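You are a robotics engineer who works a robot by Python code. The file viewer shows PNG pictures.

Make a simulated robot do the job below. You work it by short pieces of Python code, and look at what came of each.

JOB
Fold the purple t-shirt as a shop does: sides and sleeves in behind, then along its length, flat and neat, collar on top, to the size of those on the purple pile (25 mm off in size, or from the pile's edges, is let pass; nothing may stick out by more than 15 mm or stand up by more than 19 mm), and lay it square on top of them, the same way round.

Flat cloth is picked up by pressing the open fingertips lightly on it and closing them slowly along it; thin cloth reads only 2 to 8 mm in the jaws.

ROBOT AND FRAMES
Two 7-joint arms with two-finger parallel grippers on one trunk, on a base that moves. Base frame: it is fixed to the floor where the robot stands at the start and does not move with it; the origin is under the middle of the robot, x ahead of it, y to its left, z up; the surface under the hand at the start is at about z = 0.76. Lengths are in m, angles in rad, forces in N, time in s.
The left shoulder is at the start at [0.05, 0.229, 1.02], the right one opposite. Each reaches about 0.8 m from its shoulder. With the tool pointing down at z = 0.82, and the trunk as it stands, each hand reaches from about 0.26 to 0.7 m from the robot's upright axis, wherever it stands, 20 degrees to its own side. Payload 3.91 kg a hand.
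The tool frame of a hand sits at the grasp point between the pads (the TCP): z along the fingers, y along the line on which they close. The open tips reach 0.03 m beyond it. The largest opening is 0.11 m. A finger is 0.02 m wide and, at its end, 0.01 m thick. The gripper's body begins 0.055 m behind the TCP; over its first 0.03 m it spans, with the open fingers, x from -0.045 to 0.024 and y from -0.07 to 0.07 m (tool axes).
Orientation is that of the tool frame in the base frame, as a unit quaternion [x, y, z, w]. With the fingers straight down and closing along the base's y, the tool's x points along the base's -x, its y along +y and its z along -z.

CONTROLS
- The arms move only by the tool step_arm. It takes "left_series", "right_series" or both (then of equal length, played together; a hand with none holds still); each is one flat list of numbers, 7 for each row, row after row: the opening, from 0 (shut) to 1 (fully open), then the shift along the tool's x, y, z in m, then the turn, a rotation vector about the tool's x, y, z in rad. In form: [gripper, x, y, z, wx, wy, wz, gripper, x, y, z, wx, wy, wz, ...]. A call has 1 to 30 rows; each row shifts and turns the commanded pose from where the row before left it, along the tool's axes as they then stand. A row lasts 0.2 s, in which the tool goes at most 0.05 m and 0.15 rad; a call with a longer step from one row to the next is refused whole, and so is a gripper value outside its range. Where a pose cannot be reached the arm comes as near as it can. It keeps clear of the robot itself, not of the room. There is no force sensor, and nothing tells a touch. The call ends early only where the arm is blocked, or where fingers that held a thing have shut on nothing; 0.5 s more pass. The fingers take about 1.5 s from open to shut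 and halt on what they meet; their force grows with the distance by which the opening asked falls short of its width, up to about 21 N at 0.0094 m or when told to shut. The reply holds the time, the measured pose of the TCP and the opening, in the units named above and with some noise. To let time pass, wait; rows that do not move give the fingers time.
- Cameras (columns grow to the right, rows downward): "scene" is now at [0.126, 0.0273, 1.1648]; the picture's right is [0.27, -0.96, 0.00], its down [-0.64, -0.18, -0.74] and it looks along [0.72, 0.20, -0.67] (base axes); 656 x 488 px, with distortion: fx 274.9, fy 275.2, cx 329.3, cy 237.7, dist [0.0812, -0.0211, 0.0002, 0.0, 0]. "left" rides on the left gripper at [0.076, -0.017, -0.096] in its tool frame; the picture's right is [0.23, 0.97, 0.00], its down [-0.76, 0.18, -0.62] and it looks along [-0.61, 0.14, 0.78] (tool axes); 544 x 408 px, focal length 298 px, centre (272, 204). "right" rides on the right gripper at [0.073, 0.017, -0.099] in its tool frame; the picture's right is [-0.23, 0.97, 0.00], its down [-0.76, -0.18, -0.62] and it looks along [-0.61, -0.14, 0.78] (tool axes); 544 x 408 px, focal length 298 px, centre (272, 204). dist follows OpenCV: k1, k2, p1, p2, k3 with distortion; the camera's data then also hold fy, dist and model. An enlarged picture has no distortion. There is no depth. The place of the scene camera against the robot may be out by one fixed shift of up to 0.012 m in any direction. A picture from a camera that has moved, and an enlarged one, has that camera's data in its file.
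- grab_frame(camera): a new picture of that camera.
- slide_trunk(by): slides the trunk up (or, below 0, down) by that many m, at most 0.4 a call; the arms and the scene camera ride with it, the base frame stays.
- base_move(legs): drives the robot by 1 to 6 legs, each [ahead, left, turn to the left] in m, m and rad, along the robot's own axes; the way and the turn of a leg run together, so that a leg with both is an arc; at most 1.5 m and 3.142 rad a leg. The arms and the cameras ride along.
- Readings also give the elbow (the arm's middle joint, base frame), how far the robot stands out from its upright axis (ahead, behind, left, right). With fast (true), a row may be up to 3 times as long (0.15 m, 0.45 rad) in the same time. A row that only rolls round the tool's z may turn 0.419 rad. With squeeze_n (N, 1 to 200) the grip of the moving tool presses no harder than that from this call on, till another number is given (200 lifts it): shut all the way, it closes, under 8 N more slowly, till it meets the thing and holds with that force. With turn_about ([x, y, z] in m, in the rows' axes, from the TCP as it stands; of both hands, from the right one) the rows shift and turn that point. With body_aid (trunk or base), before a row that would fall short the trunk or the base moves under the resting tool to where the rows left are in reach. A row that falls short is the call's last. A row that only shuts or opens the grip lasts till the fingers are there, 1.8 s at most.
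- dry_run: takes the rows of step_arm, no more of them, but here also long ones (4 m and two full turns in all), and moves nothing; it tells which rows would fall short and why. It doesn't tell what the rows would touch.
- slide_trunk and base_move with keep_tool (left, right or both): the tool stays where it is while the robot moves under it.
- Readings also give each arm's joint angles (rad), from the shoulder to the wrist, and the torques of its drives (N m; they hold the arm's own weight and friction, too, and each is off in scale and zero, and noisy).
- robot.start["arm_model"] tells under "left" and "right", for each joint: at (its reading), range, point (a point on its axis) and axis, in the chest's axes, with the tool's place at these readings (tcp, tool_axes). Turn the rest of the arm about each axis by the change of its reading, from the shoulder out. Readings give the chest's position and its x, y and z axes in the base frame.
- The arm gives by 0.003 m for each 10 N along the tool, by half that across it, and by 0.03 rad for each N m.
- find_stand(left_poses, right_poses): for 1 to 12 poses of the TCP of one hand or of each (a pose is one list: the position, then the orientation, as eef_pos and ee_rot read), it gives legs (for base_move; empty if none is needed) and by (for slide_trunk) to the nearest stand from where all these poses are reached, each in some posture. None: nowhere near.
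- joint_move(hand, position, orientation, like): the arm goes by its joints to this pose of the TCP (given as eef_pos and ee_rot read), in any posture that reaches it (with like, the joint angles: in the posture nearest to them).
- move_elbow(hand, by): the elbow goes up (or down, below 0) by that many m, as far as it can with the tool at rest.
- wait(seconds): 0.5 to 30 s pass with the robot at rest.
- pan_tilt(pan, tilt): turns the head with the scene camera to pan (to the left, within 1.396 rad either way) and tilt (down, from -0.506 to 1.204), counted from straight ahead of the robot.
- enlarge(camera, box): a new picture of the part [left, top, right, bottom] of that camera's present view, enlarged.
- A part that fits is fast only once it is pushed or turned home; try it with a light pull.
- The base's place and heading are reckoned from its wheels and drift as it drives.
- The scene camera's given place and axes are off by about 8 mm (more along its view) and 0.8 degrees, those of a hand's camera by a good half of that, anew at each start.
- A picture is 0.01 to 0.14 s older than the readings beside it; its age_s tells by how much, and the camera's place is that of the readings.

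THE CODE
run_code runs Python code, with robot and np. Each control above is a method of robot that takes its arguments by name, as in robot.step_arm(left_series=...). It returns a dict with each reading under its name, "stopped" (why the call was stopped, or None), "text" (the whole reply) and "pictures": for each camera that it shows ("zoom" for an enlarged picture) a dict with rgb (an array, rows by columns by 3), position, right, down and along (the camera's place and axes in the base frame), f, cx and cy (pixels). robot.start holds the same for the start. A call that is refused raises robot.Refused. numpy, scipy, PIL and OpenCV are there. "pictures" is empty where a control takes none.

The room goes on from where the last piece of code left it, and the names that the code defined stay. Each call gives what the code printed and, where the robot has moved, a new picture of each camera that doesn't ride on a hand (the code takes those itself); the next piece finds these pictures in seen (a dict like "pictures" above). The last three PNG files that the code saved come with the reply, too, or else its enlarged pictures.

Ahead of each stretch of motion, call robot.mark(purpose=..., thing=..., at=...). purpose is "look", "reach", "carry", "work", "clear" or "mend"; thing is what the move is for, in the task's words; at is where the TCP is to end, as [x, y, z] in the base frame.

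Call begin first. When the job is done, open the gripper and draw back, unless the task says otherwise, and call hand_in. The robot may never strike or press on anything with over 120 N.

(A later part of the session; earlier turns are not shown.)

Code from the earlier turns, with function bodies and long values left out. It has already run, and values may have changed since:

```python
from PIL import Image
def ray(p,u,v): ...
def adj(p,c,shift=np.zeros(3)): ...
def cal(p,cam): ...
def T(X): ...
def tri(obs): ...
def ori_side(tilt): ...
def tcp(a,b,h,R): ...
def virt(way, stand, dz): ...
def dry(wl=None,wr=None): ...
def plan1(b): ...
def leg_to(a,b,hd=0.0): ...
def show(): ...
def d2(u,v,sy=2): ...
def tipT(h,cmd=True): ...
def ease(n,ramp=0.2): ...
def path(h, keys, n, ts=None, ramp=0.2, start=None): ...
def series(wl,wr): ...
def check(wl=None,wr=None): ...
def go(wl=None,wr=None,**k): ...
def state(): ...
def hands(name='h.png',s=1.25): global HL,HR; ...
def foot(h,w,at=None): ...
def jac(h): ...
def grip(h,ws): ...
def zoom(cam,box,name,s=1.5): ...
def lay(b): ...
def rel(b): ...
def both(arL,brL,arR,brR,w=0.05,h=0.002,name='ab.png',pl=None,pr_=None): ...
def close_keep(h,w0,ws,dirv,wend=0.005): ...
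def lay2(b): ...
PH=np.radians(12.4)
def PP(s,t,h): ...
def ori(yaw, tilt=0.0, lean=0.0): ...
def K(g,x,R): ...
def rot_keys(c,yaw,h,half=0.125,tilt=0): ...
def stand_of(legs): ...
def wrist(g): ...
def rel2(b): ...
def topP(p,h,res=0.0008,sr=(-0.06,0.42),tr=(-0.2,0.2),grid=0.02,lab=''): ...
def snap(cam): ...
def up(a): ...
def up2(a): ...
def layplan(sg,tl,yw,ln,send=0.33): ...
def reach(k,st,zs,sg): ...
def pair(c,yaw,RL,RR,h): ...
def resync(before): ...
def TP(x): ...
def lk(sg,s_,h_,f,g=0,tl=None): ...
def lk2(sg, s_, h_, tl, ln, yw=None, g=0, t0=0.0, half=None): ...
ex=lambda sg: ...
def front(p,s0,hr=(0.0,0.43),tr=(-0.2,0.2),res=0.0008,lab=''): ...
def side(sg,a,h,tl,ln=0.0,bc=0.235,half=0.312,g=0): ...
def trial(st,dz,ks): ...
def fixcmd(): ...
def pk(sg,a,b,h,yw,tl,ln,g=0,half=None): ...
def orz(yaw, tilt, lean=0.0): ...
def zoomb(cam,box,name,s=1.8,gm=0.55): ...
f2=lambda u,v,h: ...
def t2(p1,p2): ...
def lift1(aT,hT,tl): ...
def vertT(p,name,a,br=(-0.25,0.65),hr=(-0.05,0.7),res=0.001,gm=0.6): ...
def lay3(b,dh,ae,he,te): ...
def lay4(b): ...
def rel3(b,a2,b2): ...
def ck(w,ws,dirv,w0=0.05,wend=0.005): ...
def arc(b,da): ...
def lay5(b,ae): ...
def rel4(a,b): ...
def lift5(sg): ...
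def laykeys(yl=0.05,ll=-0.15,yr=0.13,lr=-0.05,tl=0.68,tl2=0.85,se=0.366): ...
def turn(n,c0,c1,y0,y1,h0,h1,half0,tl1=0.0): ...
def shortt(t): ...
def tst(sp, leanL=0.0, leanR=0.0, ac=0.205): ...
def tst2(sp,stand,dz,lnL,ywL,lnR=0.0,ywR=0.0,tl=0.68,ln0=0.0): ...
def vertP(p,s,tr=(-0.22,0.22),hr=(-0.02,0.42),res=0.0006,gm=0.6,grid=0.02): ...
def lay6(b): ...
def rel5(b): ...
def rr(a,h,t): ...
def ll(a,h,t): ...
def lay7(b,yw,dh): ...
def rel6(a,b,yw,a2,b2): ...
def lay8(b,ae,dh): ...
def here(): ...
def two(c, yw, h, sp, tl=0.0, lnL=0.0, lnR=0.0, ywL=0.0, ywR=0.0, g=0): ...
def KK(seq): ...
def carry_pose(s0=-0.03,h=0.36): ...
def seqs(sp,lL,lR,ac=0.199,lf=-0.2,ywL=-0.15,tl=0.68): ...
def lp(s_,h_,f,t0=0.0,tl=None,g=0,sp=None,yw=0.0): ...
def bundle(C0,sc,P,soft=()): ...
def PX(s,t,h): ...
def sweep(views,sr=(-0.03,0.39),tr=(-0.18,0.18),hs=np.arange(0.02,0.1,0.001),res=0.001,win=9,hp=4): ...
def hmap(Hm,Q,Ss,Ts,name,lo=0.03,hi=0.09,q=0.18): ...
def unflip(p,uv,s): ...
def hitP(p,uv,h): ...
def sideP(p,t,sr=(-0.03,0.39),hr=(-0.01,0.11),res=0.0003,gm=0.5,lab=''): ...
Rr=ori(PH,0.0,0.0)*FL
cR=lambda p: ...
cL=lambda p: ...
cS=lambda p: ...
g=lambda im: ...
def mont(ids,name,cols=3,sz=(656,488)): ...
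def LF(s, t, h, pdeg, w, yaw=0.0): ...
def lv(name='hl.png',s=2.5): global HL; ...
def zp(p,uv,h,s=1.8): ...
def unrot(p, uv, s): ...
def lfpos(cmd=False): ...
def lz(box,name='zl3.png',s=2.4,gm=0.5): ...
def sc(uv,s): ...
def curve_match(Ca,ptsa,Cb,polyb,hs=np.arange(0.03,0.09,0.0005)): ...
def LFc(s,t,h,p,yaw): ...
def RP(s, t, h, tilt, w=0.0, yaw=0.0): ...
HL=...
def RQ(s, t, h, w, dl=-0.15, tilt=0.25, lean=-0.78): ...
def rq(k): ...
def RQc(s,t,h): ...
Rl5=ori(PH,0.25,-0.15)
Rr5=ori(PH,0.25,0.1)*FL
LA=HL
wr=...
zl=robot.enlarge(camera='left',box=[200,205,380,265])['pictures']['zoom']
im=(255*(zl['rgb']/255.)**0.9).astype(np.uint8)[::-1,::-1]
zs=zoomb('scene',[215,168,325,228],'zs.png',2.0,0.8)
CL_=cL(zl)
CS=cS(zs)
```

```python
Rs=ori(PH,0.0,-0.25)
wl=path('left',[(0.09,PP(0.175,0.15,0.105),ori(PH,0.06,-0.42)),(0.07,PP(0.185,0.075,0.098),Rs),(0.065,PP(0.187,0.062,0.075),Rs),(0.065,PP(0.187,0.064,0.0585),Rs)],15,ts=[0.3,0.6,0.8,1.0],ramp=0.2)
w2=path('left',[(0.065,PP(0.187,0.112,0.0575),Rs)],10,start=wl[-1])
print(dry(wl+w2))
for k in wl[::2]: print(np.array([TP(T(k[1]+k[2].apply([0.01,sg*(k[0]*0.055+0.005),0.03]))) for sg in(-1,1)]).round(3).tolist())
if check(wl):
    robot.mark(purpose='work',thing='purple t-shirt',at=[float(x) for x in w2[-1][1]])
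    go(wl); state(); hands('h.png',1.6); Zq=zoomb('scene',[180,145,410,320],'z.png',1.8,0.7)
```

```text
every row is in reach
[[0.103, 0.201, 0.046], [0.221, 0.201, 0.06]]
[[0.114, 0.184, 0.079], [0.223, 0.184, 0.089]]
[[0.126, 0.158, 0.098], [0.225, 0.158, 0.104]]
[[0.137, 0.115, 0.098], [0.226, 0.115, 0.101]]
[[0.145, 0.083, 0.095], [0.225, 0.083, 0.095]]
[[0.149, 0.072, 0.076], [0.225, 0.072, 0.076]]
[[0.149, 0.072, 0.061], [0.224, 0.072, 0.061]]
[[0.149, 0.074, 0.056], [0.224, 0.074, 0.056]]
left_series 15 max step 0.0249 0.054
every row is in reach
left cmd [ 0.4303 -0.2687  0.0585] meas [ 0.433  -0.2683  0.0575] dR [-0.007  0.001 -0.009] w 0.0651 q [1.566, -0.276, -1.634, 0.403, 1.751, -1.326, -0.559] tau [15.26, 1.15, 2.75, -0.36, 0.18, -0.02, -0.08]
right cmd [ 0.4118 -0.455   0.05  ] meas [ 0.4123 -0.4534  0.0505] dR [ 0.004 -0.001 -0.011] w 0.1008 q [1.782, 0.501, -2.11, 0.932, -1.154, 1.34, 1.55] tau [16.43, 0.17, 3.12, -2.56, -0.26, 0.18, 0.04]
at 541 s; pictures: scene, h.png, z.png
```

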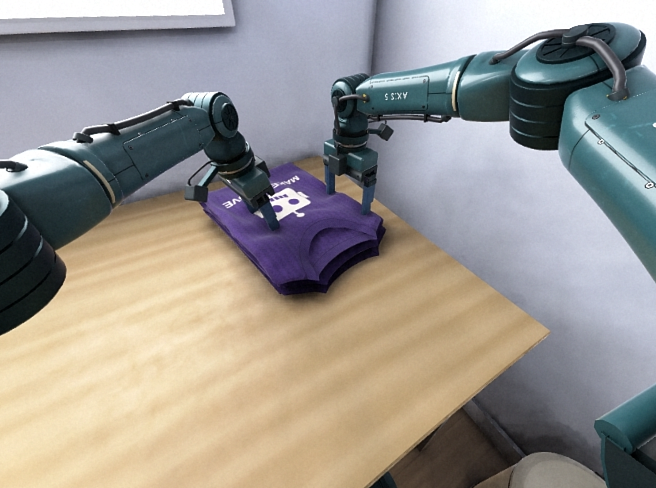

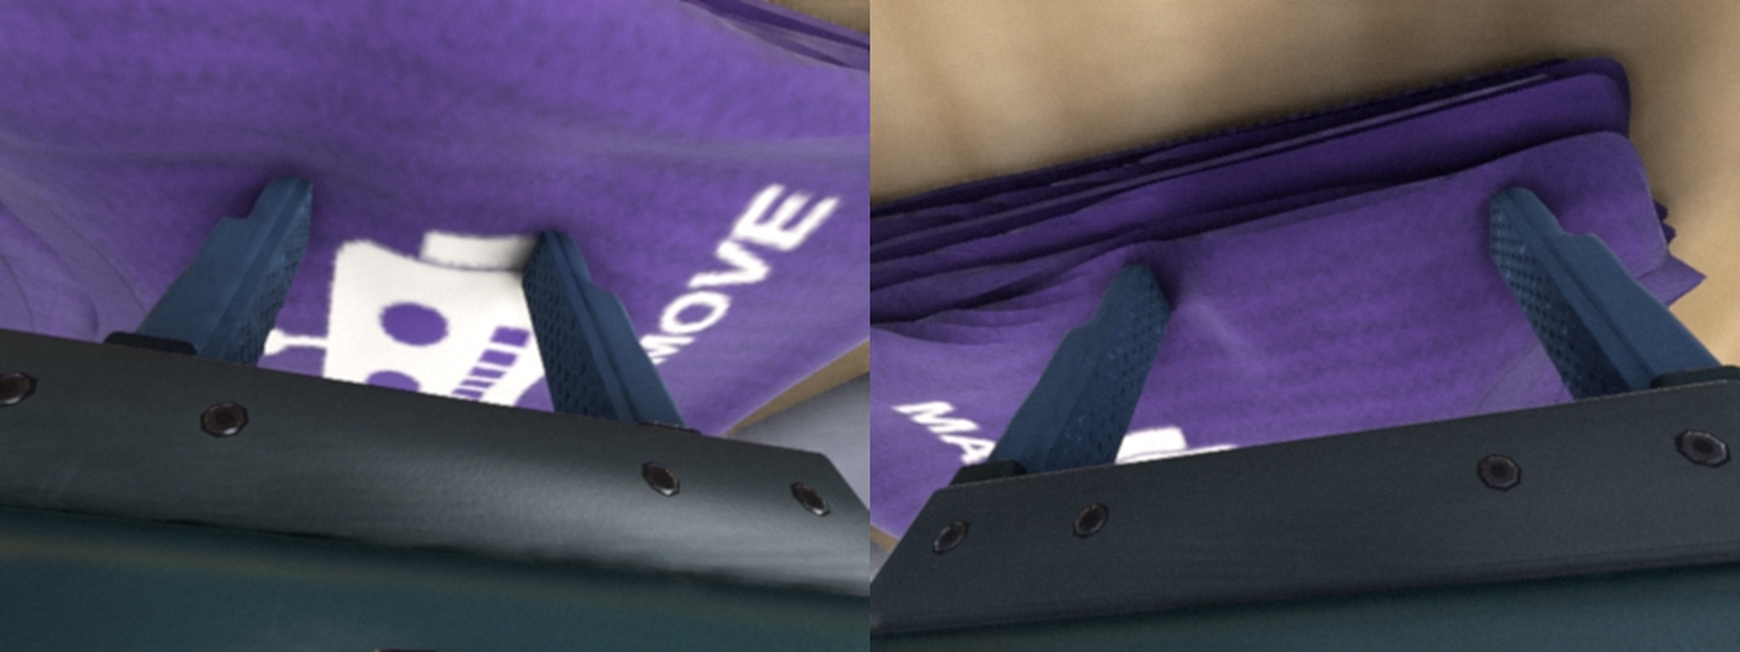

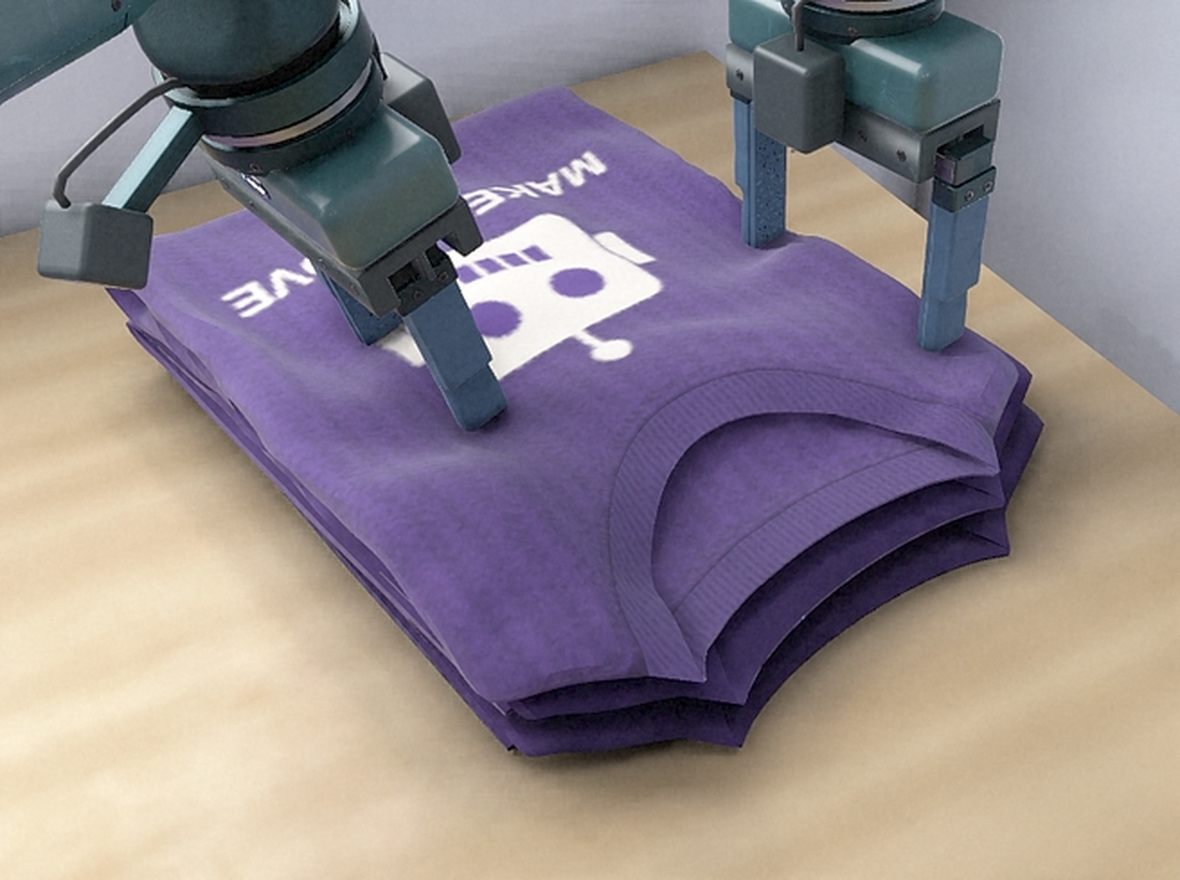

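```python
w2=path('left',[(0.065,PP(0.187,0.068,0.056),Rs),(0.065,PP(0.187,0.108,0.056),Rs)],10,ramp=0.25)
if check(w2):
    robot.mark(purpose='work',thing='purple t-shirt',at=[float(x) for x in w2[-1][1]])
    go(w2); state(); hands('h.png',1.6); Zq=zoomb('scene',[180,145,410,320],'z.png',1.8,0.7)
```

```text
left_series 10 max step 0.0058 0.0
every row is in reach
left cmd [ 0.4208 -0.2258  0.056 ] meas [ 0.4231 -0.2254  0.0549] dR [-0.005 -0.005 -0.004] w 0.0654 q [1.583, -0.01, -1.669, 0.838, 1.738, -1.269, -0.396] tau [15.41, 1.02, 4.45, -0.65, 0.06, -0.18, -0.08]
right cmd [ 0.4118 -0.455   0.05  ] meas [ 0.4123 -0.4535  0.0505] dR [ 0.004 -0.001 -0.011] w 0.1004 q [1.777, 0.501, -2.112, 0.932, -1.154, 1.335, 1.55] tau [16.26, -0.23, 3.15, -2.42, -0.21, 0.01, 0.0]
at 544 s; pictures: scene, h.png, z.png
```

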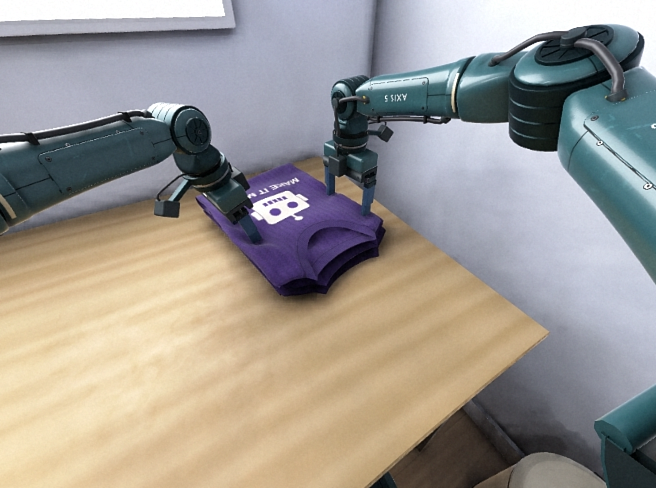

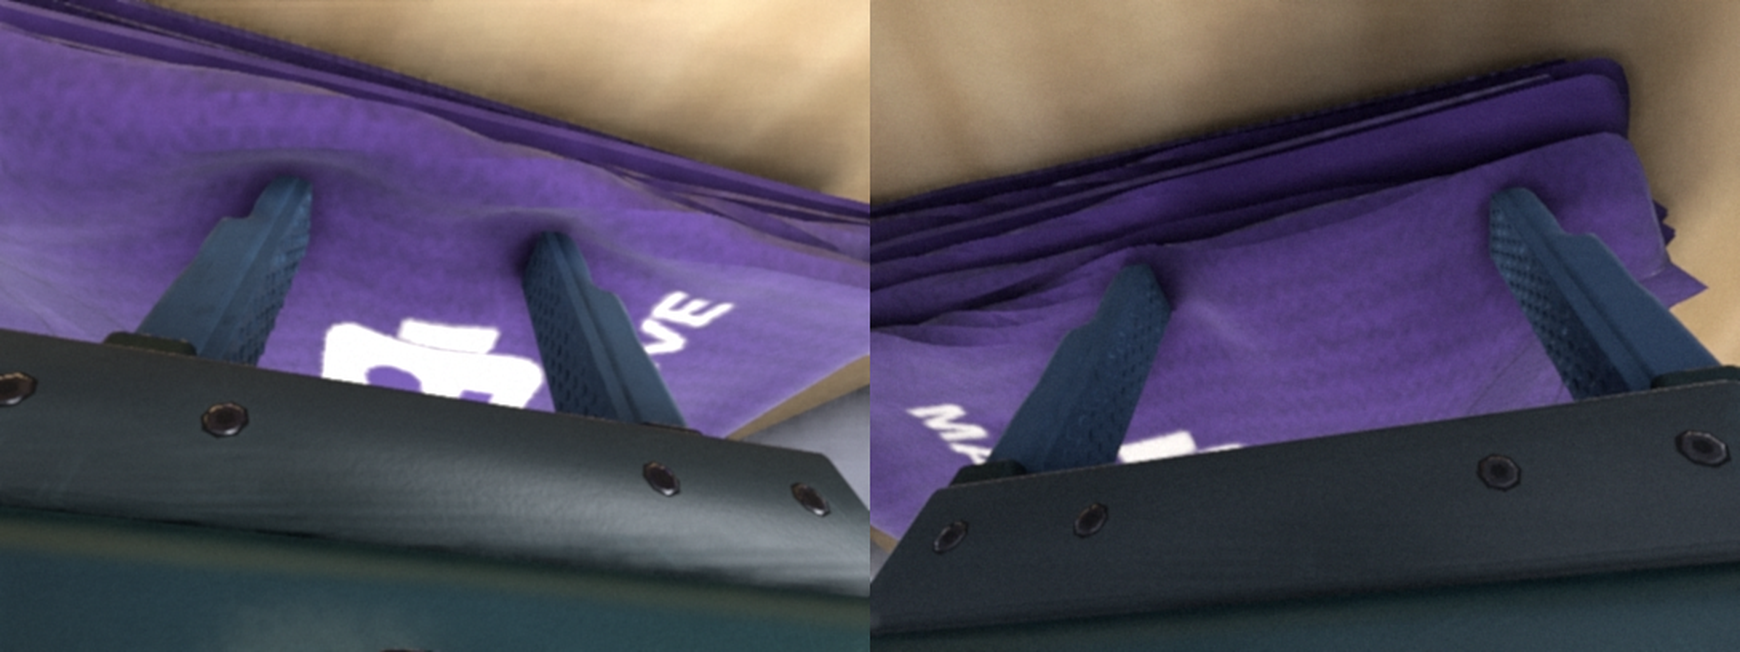

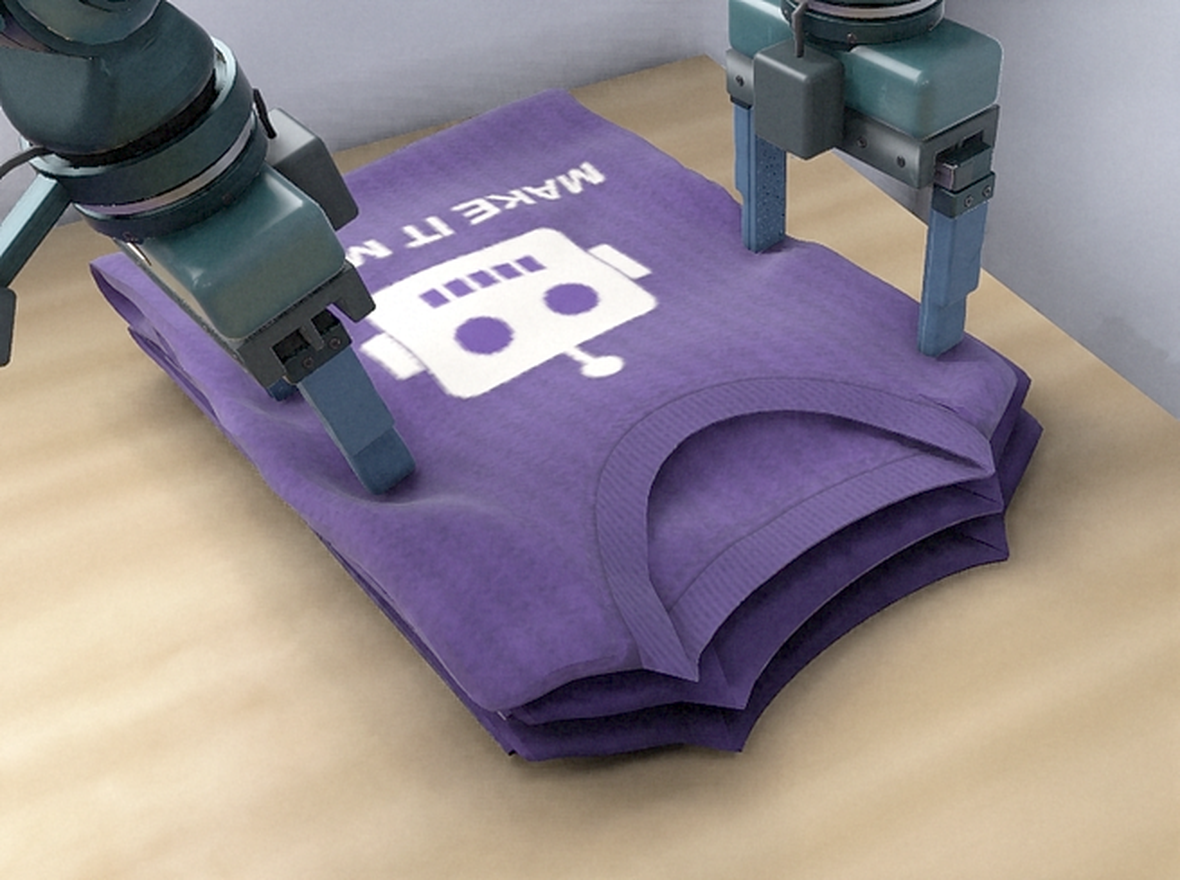

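```python
wl=path('left',[(0.066,PP(0.187,0.114,0.068),Rs),(0.08,PP(0.184,0.12,0.10),Rs),(0.11,PP(0.165,0.135,0.175),Rl5)],13,ts=[0.25,0.48,1.0],ramp=0.25)
wr=path('right',[(0.10,PP(0.129,-0.114,0.062),Rr),(0.102,PP(0.133,-0.114,0.095),Rr),(0.11,PP(0.155,-0.12,0.175),Rr5)],13,ts=[0.25,0.48,1.0],ramp=0.25)
if check(wl,wr):
    robot.mark(purpose='clear',thing='purple t-shirt',at=[float(x) for x in wl[-1][1]])
    go(wl,wr); state(); HL=snap('left'); HR=snap('right')
    ZL=zoomb('left',[100,20,480,300],'zl.png',2.4,0.8); ZR=zoomb('right',[70,0,470,290],'zr.png',2.4,0.7); ZS=zoomb('scene',[180,145,410,320],'zs.png',2.0,0.7)
```

```text
left_series 13 max step 0.0152 0.049
right_series 13 max step 0.0156 0.049
every row is in reach
left cmd [ 0.3935 -0.2041  0.175 ] meas [ 0.3957 -0.2044  0.173 ] dR [-0.01   0.004 -0.008] w 0.1088 q [1.878, 0.072, -1.705, 1.19, 1.658, -1.405, -0.122] tau [15.99, 1.66, 6.29, -1.8, -0.02, 0.07, -0.05]
right cmd [ 0.4385 -0.4553  0.175 ] meas [ 0.4388 -0.4535  0.1749] dR [-0.001 -0.    -0.015] w 0.1085 q [1.943, 0.595, -1.977, 0.944, -1.096, 1.358, 1.482] tau [16.64, -2.28, 4.78, -2.22, 0.11, -0.26, 0.04]
at 547 s; pictures: scene, zl.png, zr.png, zs.png
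```

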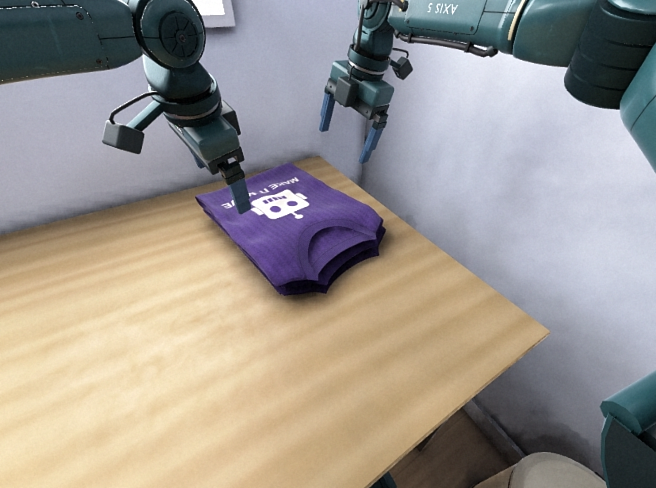

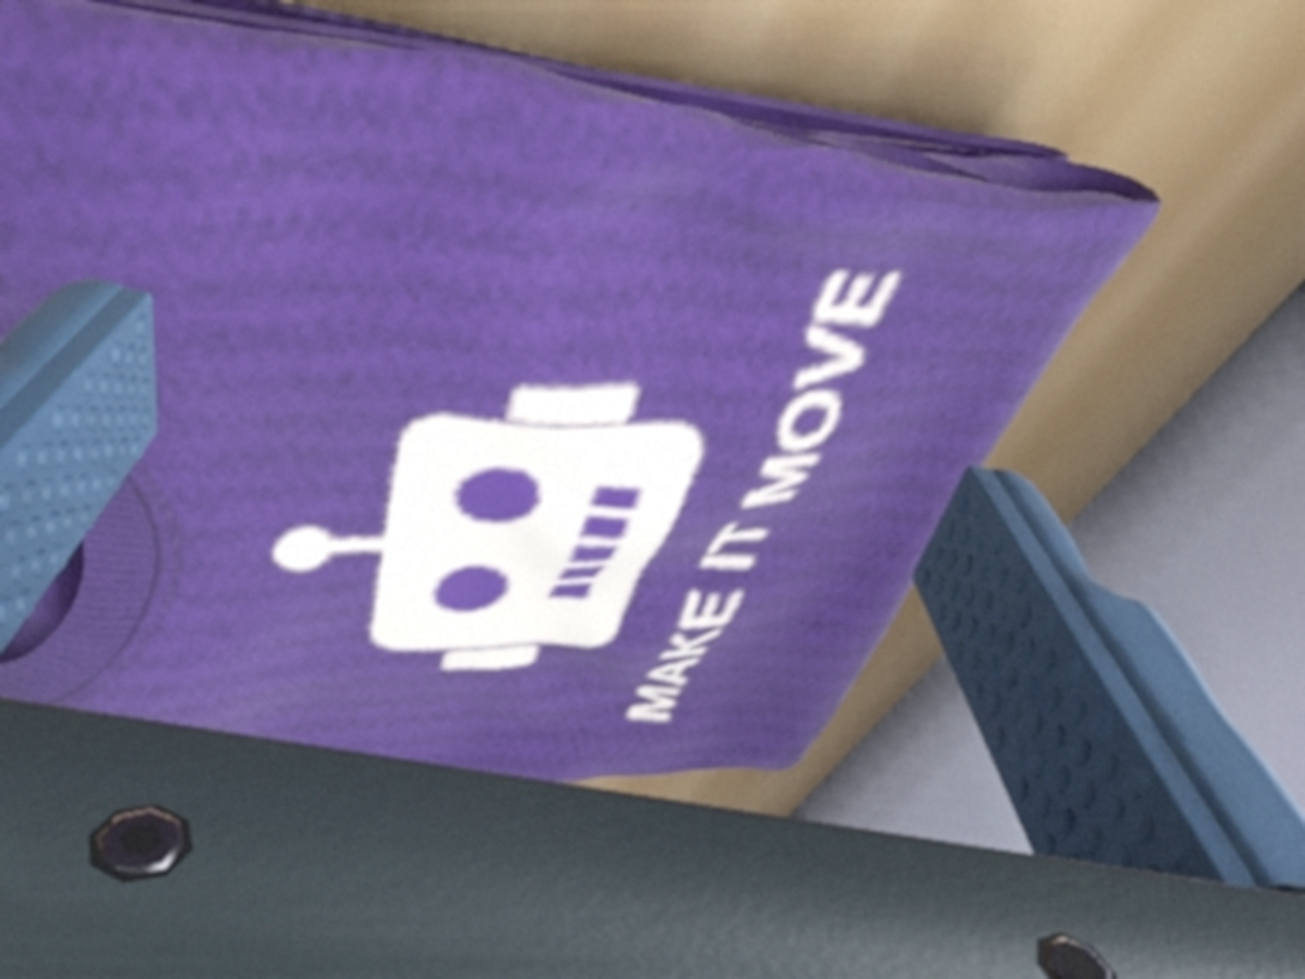

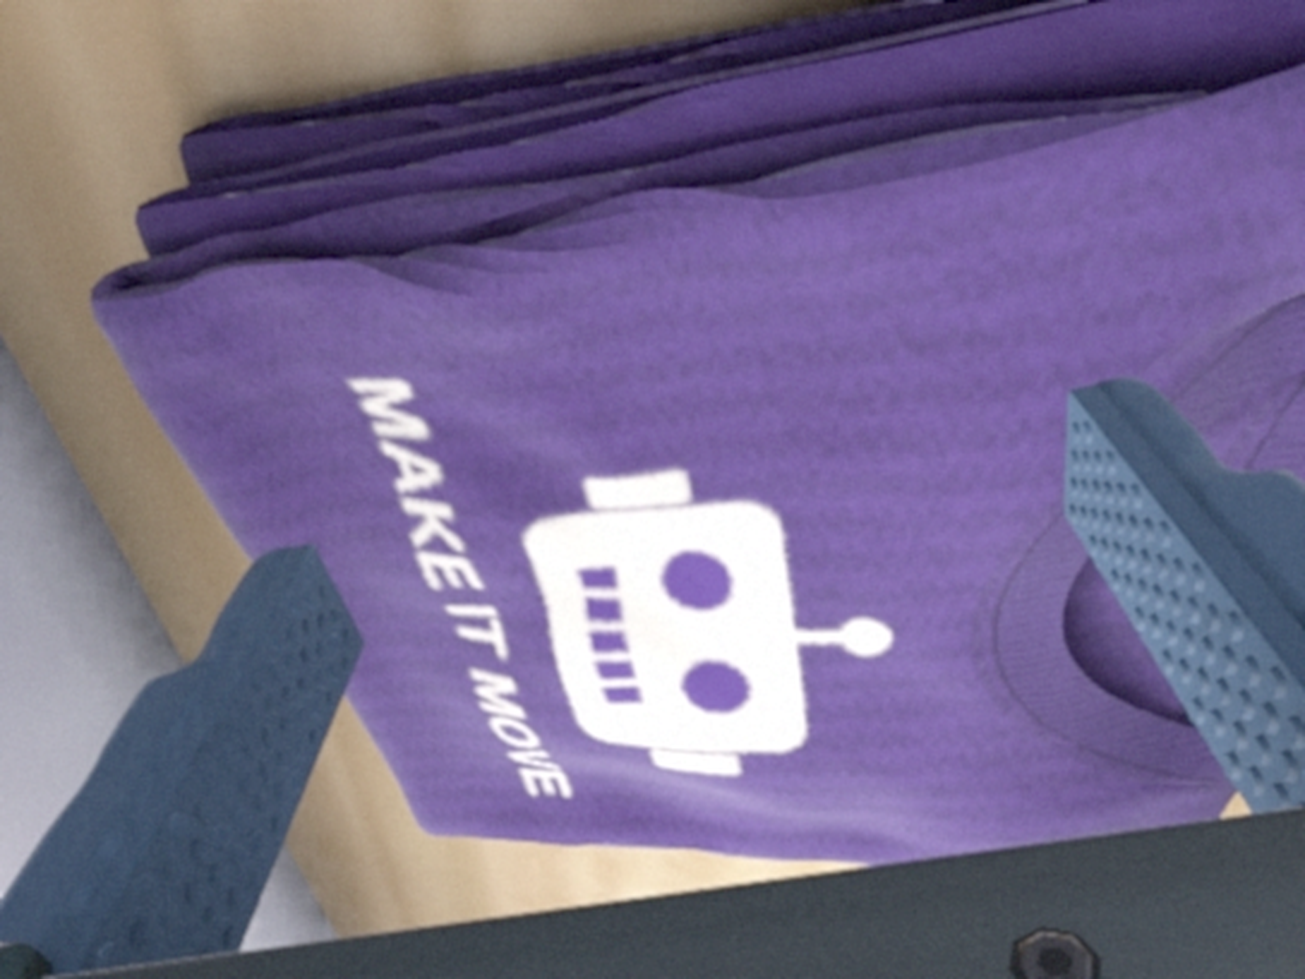

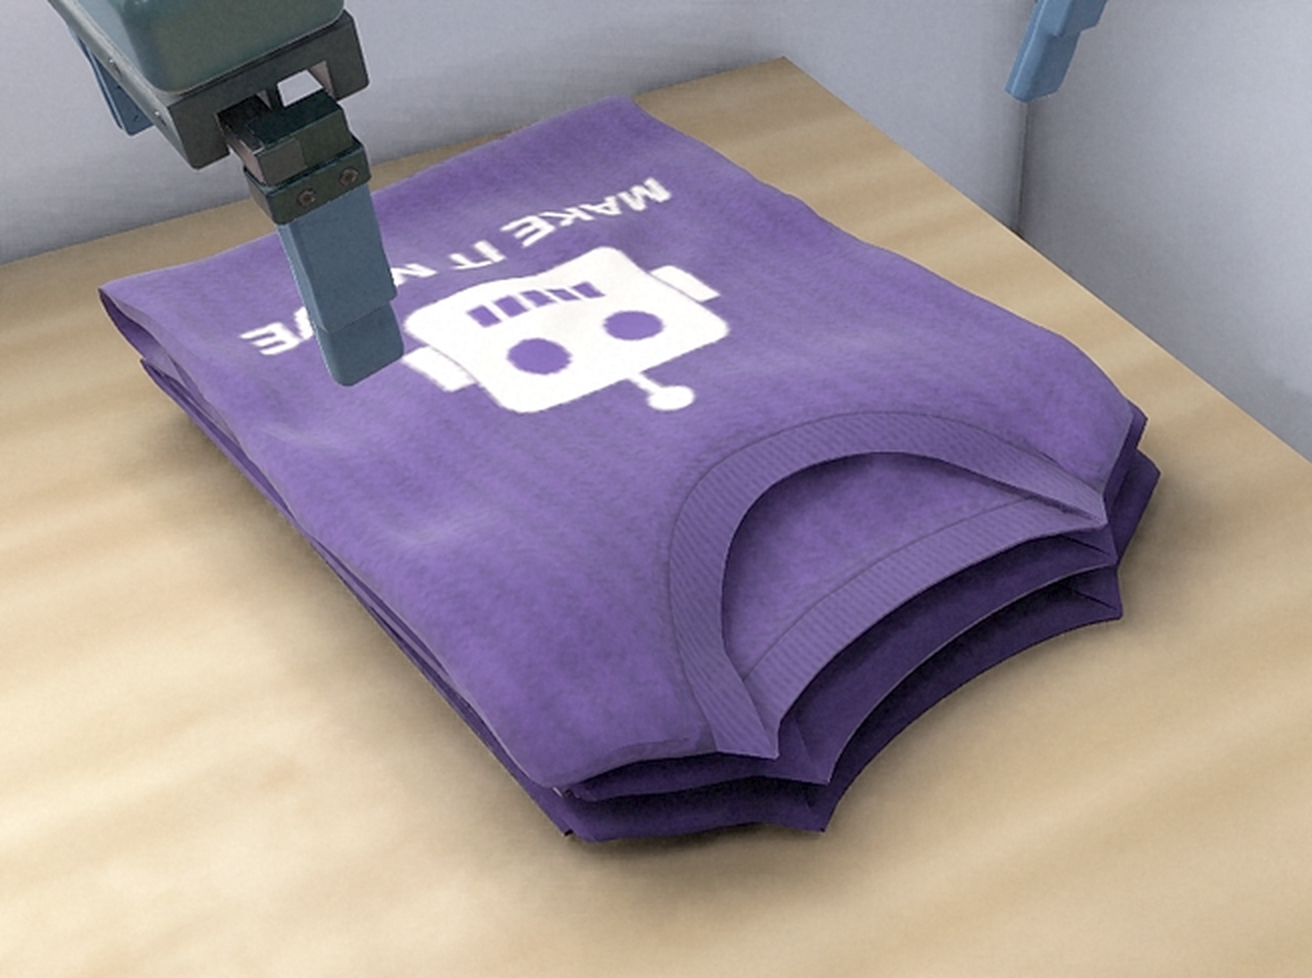

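```python
print(state())
```

```text
left cmd [ 0.3935 -0.2041  0.175 ] meas [ 0.3957 -0.2044  0.173 ] dR [-0.01   0.004 -0.008] w 0.1088 q [1.878, 0.072, -1.705, 1.19, 1.658, -1.405, -0.122] tau [15.99, 1.66, 6.29, -1.8, -0.02, 0.07, -0.05]
right cmd [ 0.4385 -0.4553  0.175 ] meas [ 0.4388 -0.4535  0.1749] dR [-0.001 -0.    -0.015] w 0.1085 q [1.943, 0.595, -1.977, 0.944, -1.096, 1.358, 1.482] tau [16.64, -2.28, 4.78, -2.22, 0.11, -0.26, 0.04]
None
at 547 s; pictures: none, as the robot has not moved
```

```python
P={'ball':{'L':(302,549),'R':(866,637),'S':(670,399)},
'eyeR':{'L':(471,588),'R':(697,580),'S':(633,325)},
'eyeL':{'L':(497,494),'R':(716,686),'S':(539,356)},
'earLn':{'L':(515,387),'R':(740,775),'S':(445,390)},
'earLf':{'L':(637,384),'R':(656,768)},
'earRn':{'L':(443,669),'R':(686,470),'S':(719,293)},
'earRf':{'L':(533,665),'R':(583,478),'S':(673,266)},
'Ef':{'L':(898,272),'R':(527,795),'S':(240,334)},
'En':{'L':(836,271),'R':(570,798),'S':(265,356)},
'Mf':{'L':(668,721),'R':(346,379),'S':(654,177)},
'Mn':{'L':(629,718),'R':(407,377),'S':(670,197)},
'tooth':{'L':(639,489),'R':(609,702),'S':(465,311)},
'FL':{'L':(1158,201),'R':(424,832),'S':(99,290)},
'FR':{'L':(797,766),'R':(93,297),'S':(628,98)}}
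C,XB2=bundle({'L':cal(ZL,'left'),'R':cal(ZR,'right'),'S':cal(ZS,'scene')},{'L':2.4,'R':2.4,'S':2.0},P,soft=('FR','FL'))
Hm,Q,Ss,Ts=sweep([adj(cal(HL,'left'),XB2['L']),adj(cal(HR,'right'),XB2['R']),C['S']])
hmap(Hm,Q,Ss,Ts,'hm.png',0.04,0.09)
m=(Q>0.3)&(np.abs(Ts)[None]<0.125)&(Ss[:,None]>0.02)&(Ss[:,None]<0.35)
print(np.percentile(Hm[m],[5,25,50,75,95,99]),m.mean())
ims=[topP(v,0.062,lab=l) for v,l in ((adj(cal(HL,'left'),XB2['L']),'L'),(C['S'],'S'),(adj(cal(HR,'right'),XB2['R']),'R'))]
Image.fromarray((255*(np.hstack(ims)/255.)**0.6).astype(np.uint8)).save('top.png')
```

```text
rms 0.33 [[ 0.0028 -0.      0.0002  0.0016 -0.0002  0.0082]
 [ 0.0015  0.0007 -0.     -0.0002  0.0073  0.0011]
 [ 0.0018  0.0005  0.0004  0.0015  0.0028 -0.0045]]
ball [0.1435 0.0119 0.065 ]
eyeR [ 0.1953 -0.0088  0.0611]
eyeL [0.1955 0.0344 0.0665]
earLn [0.1923 0.0753 0.0732]
earLf [0.225  0.0763 0.0703]
earRn [ 0.1914 -0.0494  0.0601]
earRf [ 0.2229 -0.0487  0.0596]
Ef [0.2915 0.1097 0.0622]
En [0.2722 0.1089 0.0628]
Mf [ 0.2862 -0.0866  0.0599]
Mn [ 0.2689 -0.0839  0.058 ]
tooth [0.2356 0.0409 0.0698]
FL [0.3529 0.1387 0.0659]
FR [ 0.3537 -0.1197  0.0628]
[0.043 0.059 0.062 0.066 0.076 0.088] 0.493507521773555
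at 547 s; pictures: hm.png, top.png
```

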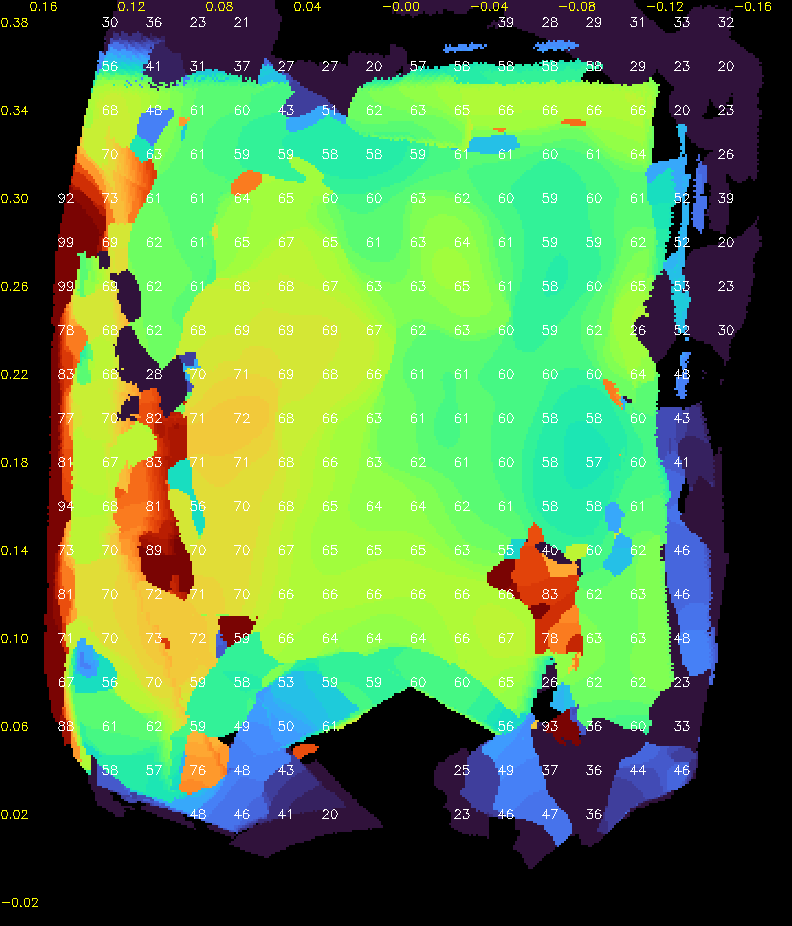

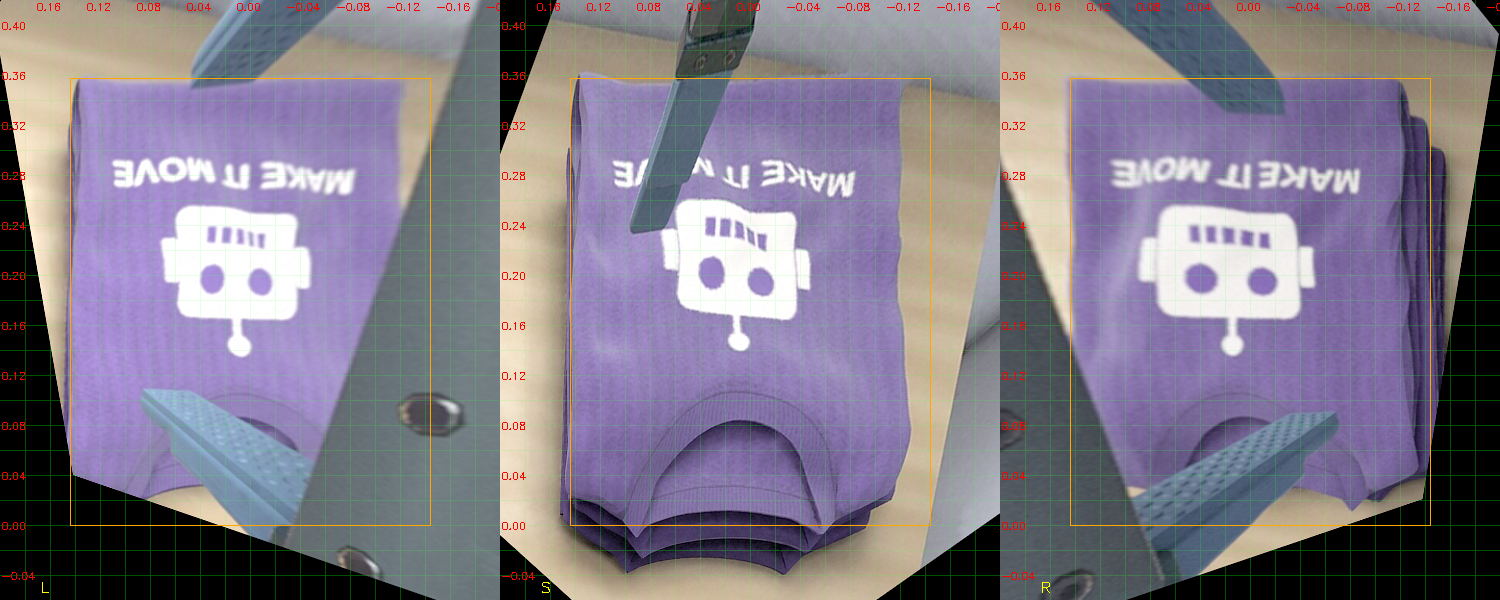

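```python
for nm,z,s in (('zl.png',ZL,2.4),('zr.png',ZR,2.4),('zs.png',ZS,2.0)):
    im=(255*(z['rgb']/255.)**0.55).astype(np.uint8)
    Image.fromarray(im).resize((int(im.shape[1]*s),int(im.shape[0]*s)),Image.LANCZOS).save(nm)
```

```text
at 547 s; pictures: zl.png, zr.png, zs.png
```

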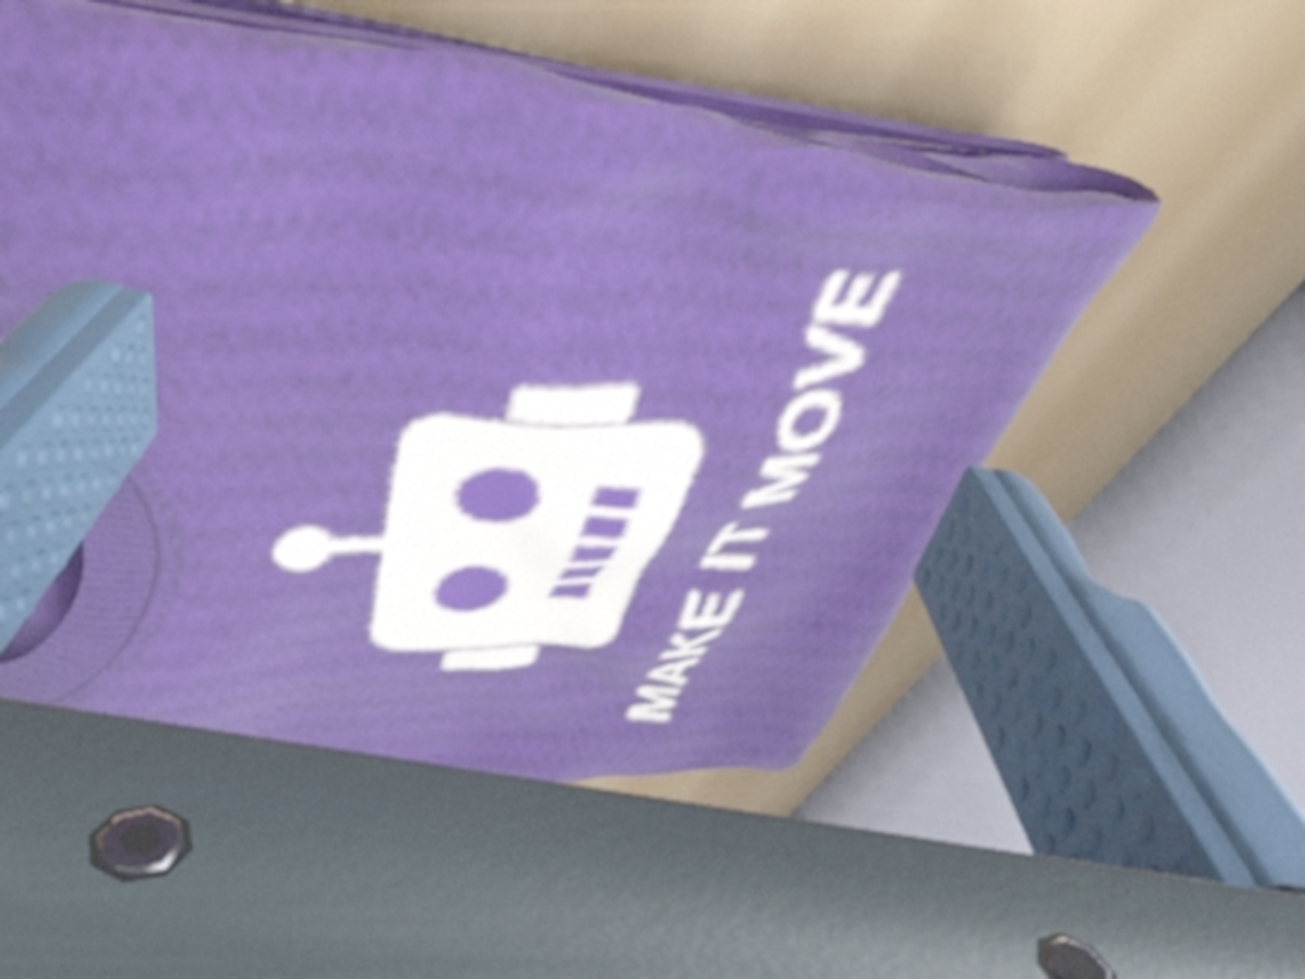

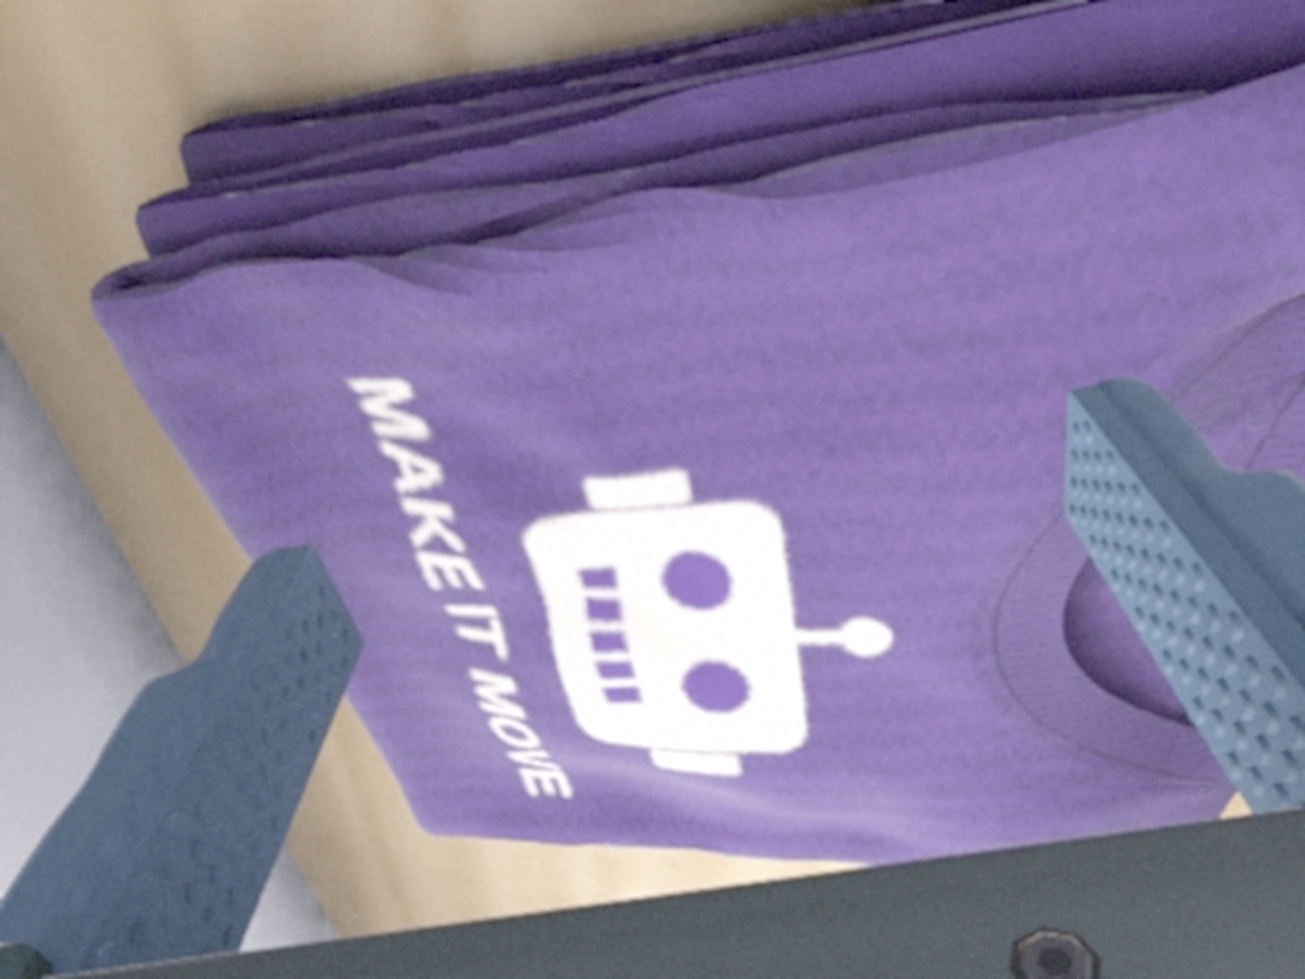

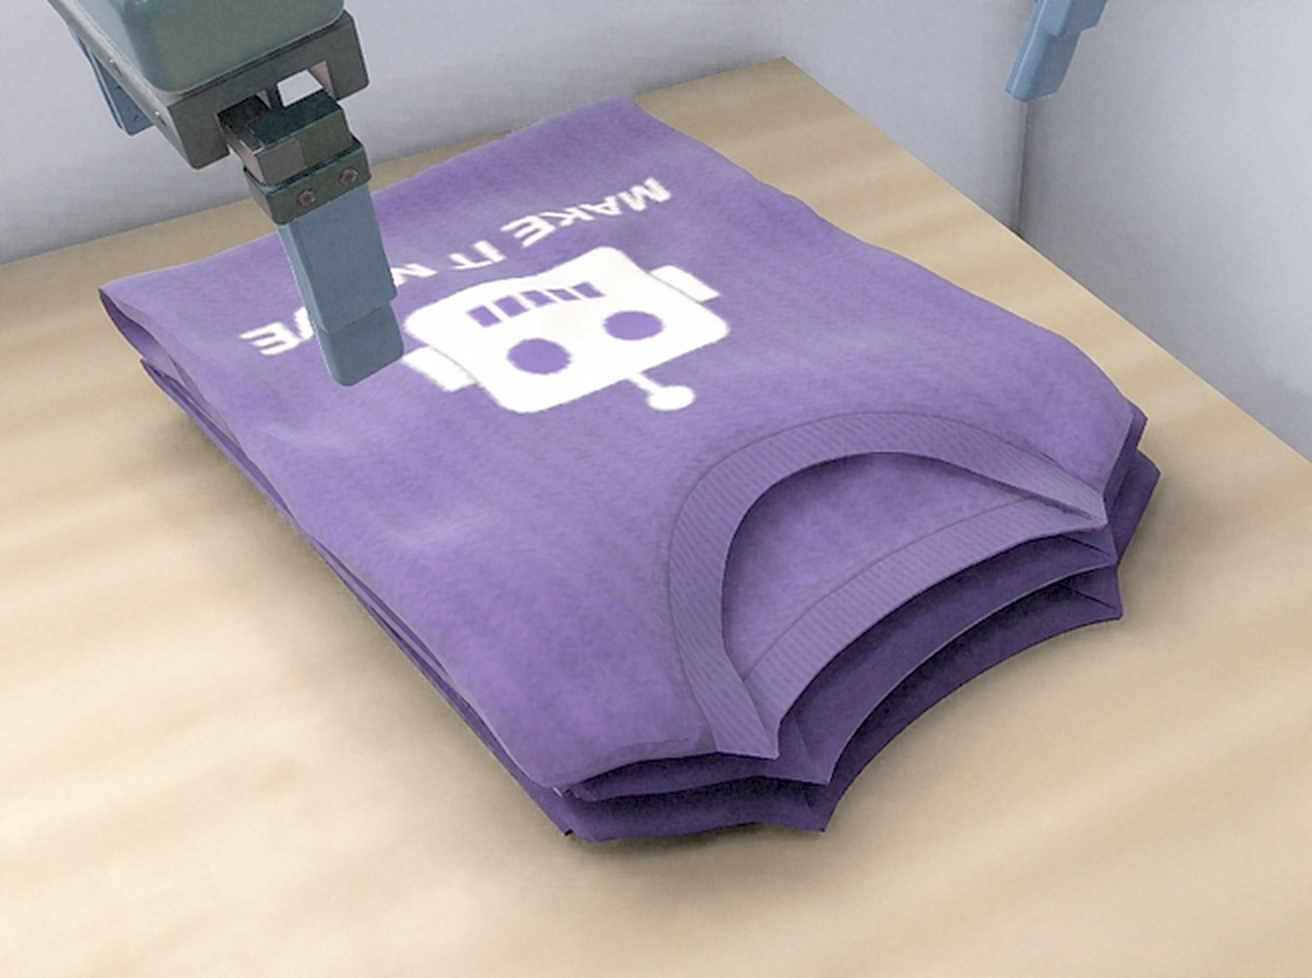

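```python
def hp(c,uv,h,sc): return hitP(C[c],(np.array(uv)+0.5)/sc-0.5,h)[:2].round(3)
print('right: my lower layer',[hp('R',uv,0.049,2.4) for uv in [(150,258),(250,228),(400,198),(600,170),(800,130),(950,103),(1200,92)]])
print('right: my upper layer',[hp('R',uv,0.061,2.4) for uv in [(93,297),(250,262),(450,245),(650,190),(900,148),(1100,118),(1300,66)]])
print('right: pile top shirt',[hp('R',uv,0.031,2.4) for uv in [(137,210),(250,183),(450,135),(700,85),(900,42),(1090,2)]])
print('right: pile low shirt',[hp('R',uv,0.011,2.4) for uv in [(182,135),(300,113),(500,78),(700,40),(880,5)]])
print('left: my upper',[hp('L',uv,0.066,2.4) for uv in [(1158,201),(1000,188),(850,155),(700,112),(520,62),(300,30),(100,3)]])
print('left: pile top',[hp('L',uv,0.031,2.4) for uv in [(1065,155),(900,120),(700,85),(500,52),(300,17)]])
print('S left upper',[hp('S',uv,0.065,2.0) for uv in [(99,290),(200,385),(280,500),(400,615),(535,783)]])
print('S right upper',[hp('S',uv,0.062,2.0) for uv in [(630,98),(750,178),(830,225),(950,285),(1060,335),(1132,405)]])
print('S collar tips mine',[hp('S',uv,0.050,2.0) for uv in [(777,757),(1107,525)]],'pile',[hp('S',uv,0.031,2.0) for uv in [(828,783),(1116,563)]],[hp('S',uv,0.011,2.0) for uv in [(823,831),(1122,615)]])
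```

```text
right: my lower layer [array([ 0.34 , -0.123]), array([ 0.303, -0.127]), array([ 0.255, -0.129]), array([ 0.199, -0.129]), array([ 0.151, -0.131]), array([ 0.119, -0.132]), array([ 0.07 , -0.127])]
right: my upper layer [array([ 0.355, -0.119]), array([ 0.298, -0.122]), array([ 0.239, -0.12 ]), array([ 0.184, -0.127]), array([ 0.128, -0.128]), array([ 0.09 , -0.128]), array([ 0.056, -0.132])]
right: pile top shirt [array([ 0.352, -0.131]), array([ 0.31 , -0.133]), array([ 0.244, -0.137]), array([ 0.176, -0.139]), array([ 0.13, -0.14]), array([ 0.091, -0.142])]
right: pile low shirt [array([ 0.341, -0.144]), array([ 0.299, -0.144]), array([ 0.235, -0.143]), array([ 0.18 , -0.143]), array([ 0.135, -0.144])]
left: my upper [array([0.353, 0.139]), array([0.305, 0.136]), array([0.261, 0.138]), array([0.222, 0.142]), array([0.182, 0.146]), array([0.14 , 0.146]), array([0.106, 0.145])]
left: pile top [array([0.348, 0.134]), array([0.293, 0.136]), array([0.235, 0.136]), array([0.185, 0.136]), array([0.141, 0.136])]
S left upper [array([0.354, 0.139]), array([0.267, 0.137]), array([0.187, 0.145]), array([0.111, 0.143]), array([0.027, 0.149])]
S right upper [array([ 0.351, -0.122]), array([ 0.253, -0.116]), array([ 0.199, -0.116]), array([ 0.131, -0.122]), array([ 0.077, -0.128]), array([ 0.029, -0.115])]
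S collar tips mine [array([-0.002,  0.085]), array([ 0.   , -0.068])] pile [array([-0.008,  0.07 ]), array([-0.003, -0.073])] [array([-0.009,  0.073]), array([-0.01 , -0.071])]
at 547 s; pictures: none, as the robot has not moved
```

```python
wl=path('left',[(0.11,PP(0.0,0.20,0.23),Rl5)],9)
wr=path('right',[(0.11,PP(-0.02,-0.18,0.23),Rr5)],9)
print(check(wl,wr), wl[-1][1], wr[-1][1])
```

```text
left_series 9 max step 0.0237 0.0
right_series 9 max step 0.0247 0.0
every row is in reach
True [ 0.64334449 -0.23120353  1.02074098] [ 0.76445487 -0.59981368  1.02092216]
at 547 s; pictures: scene
```

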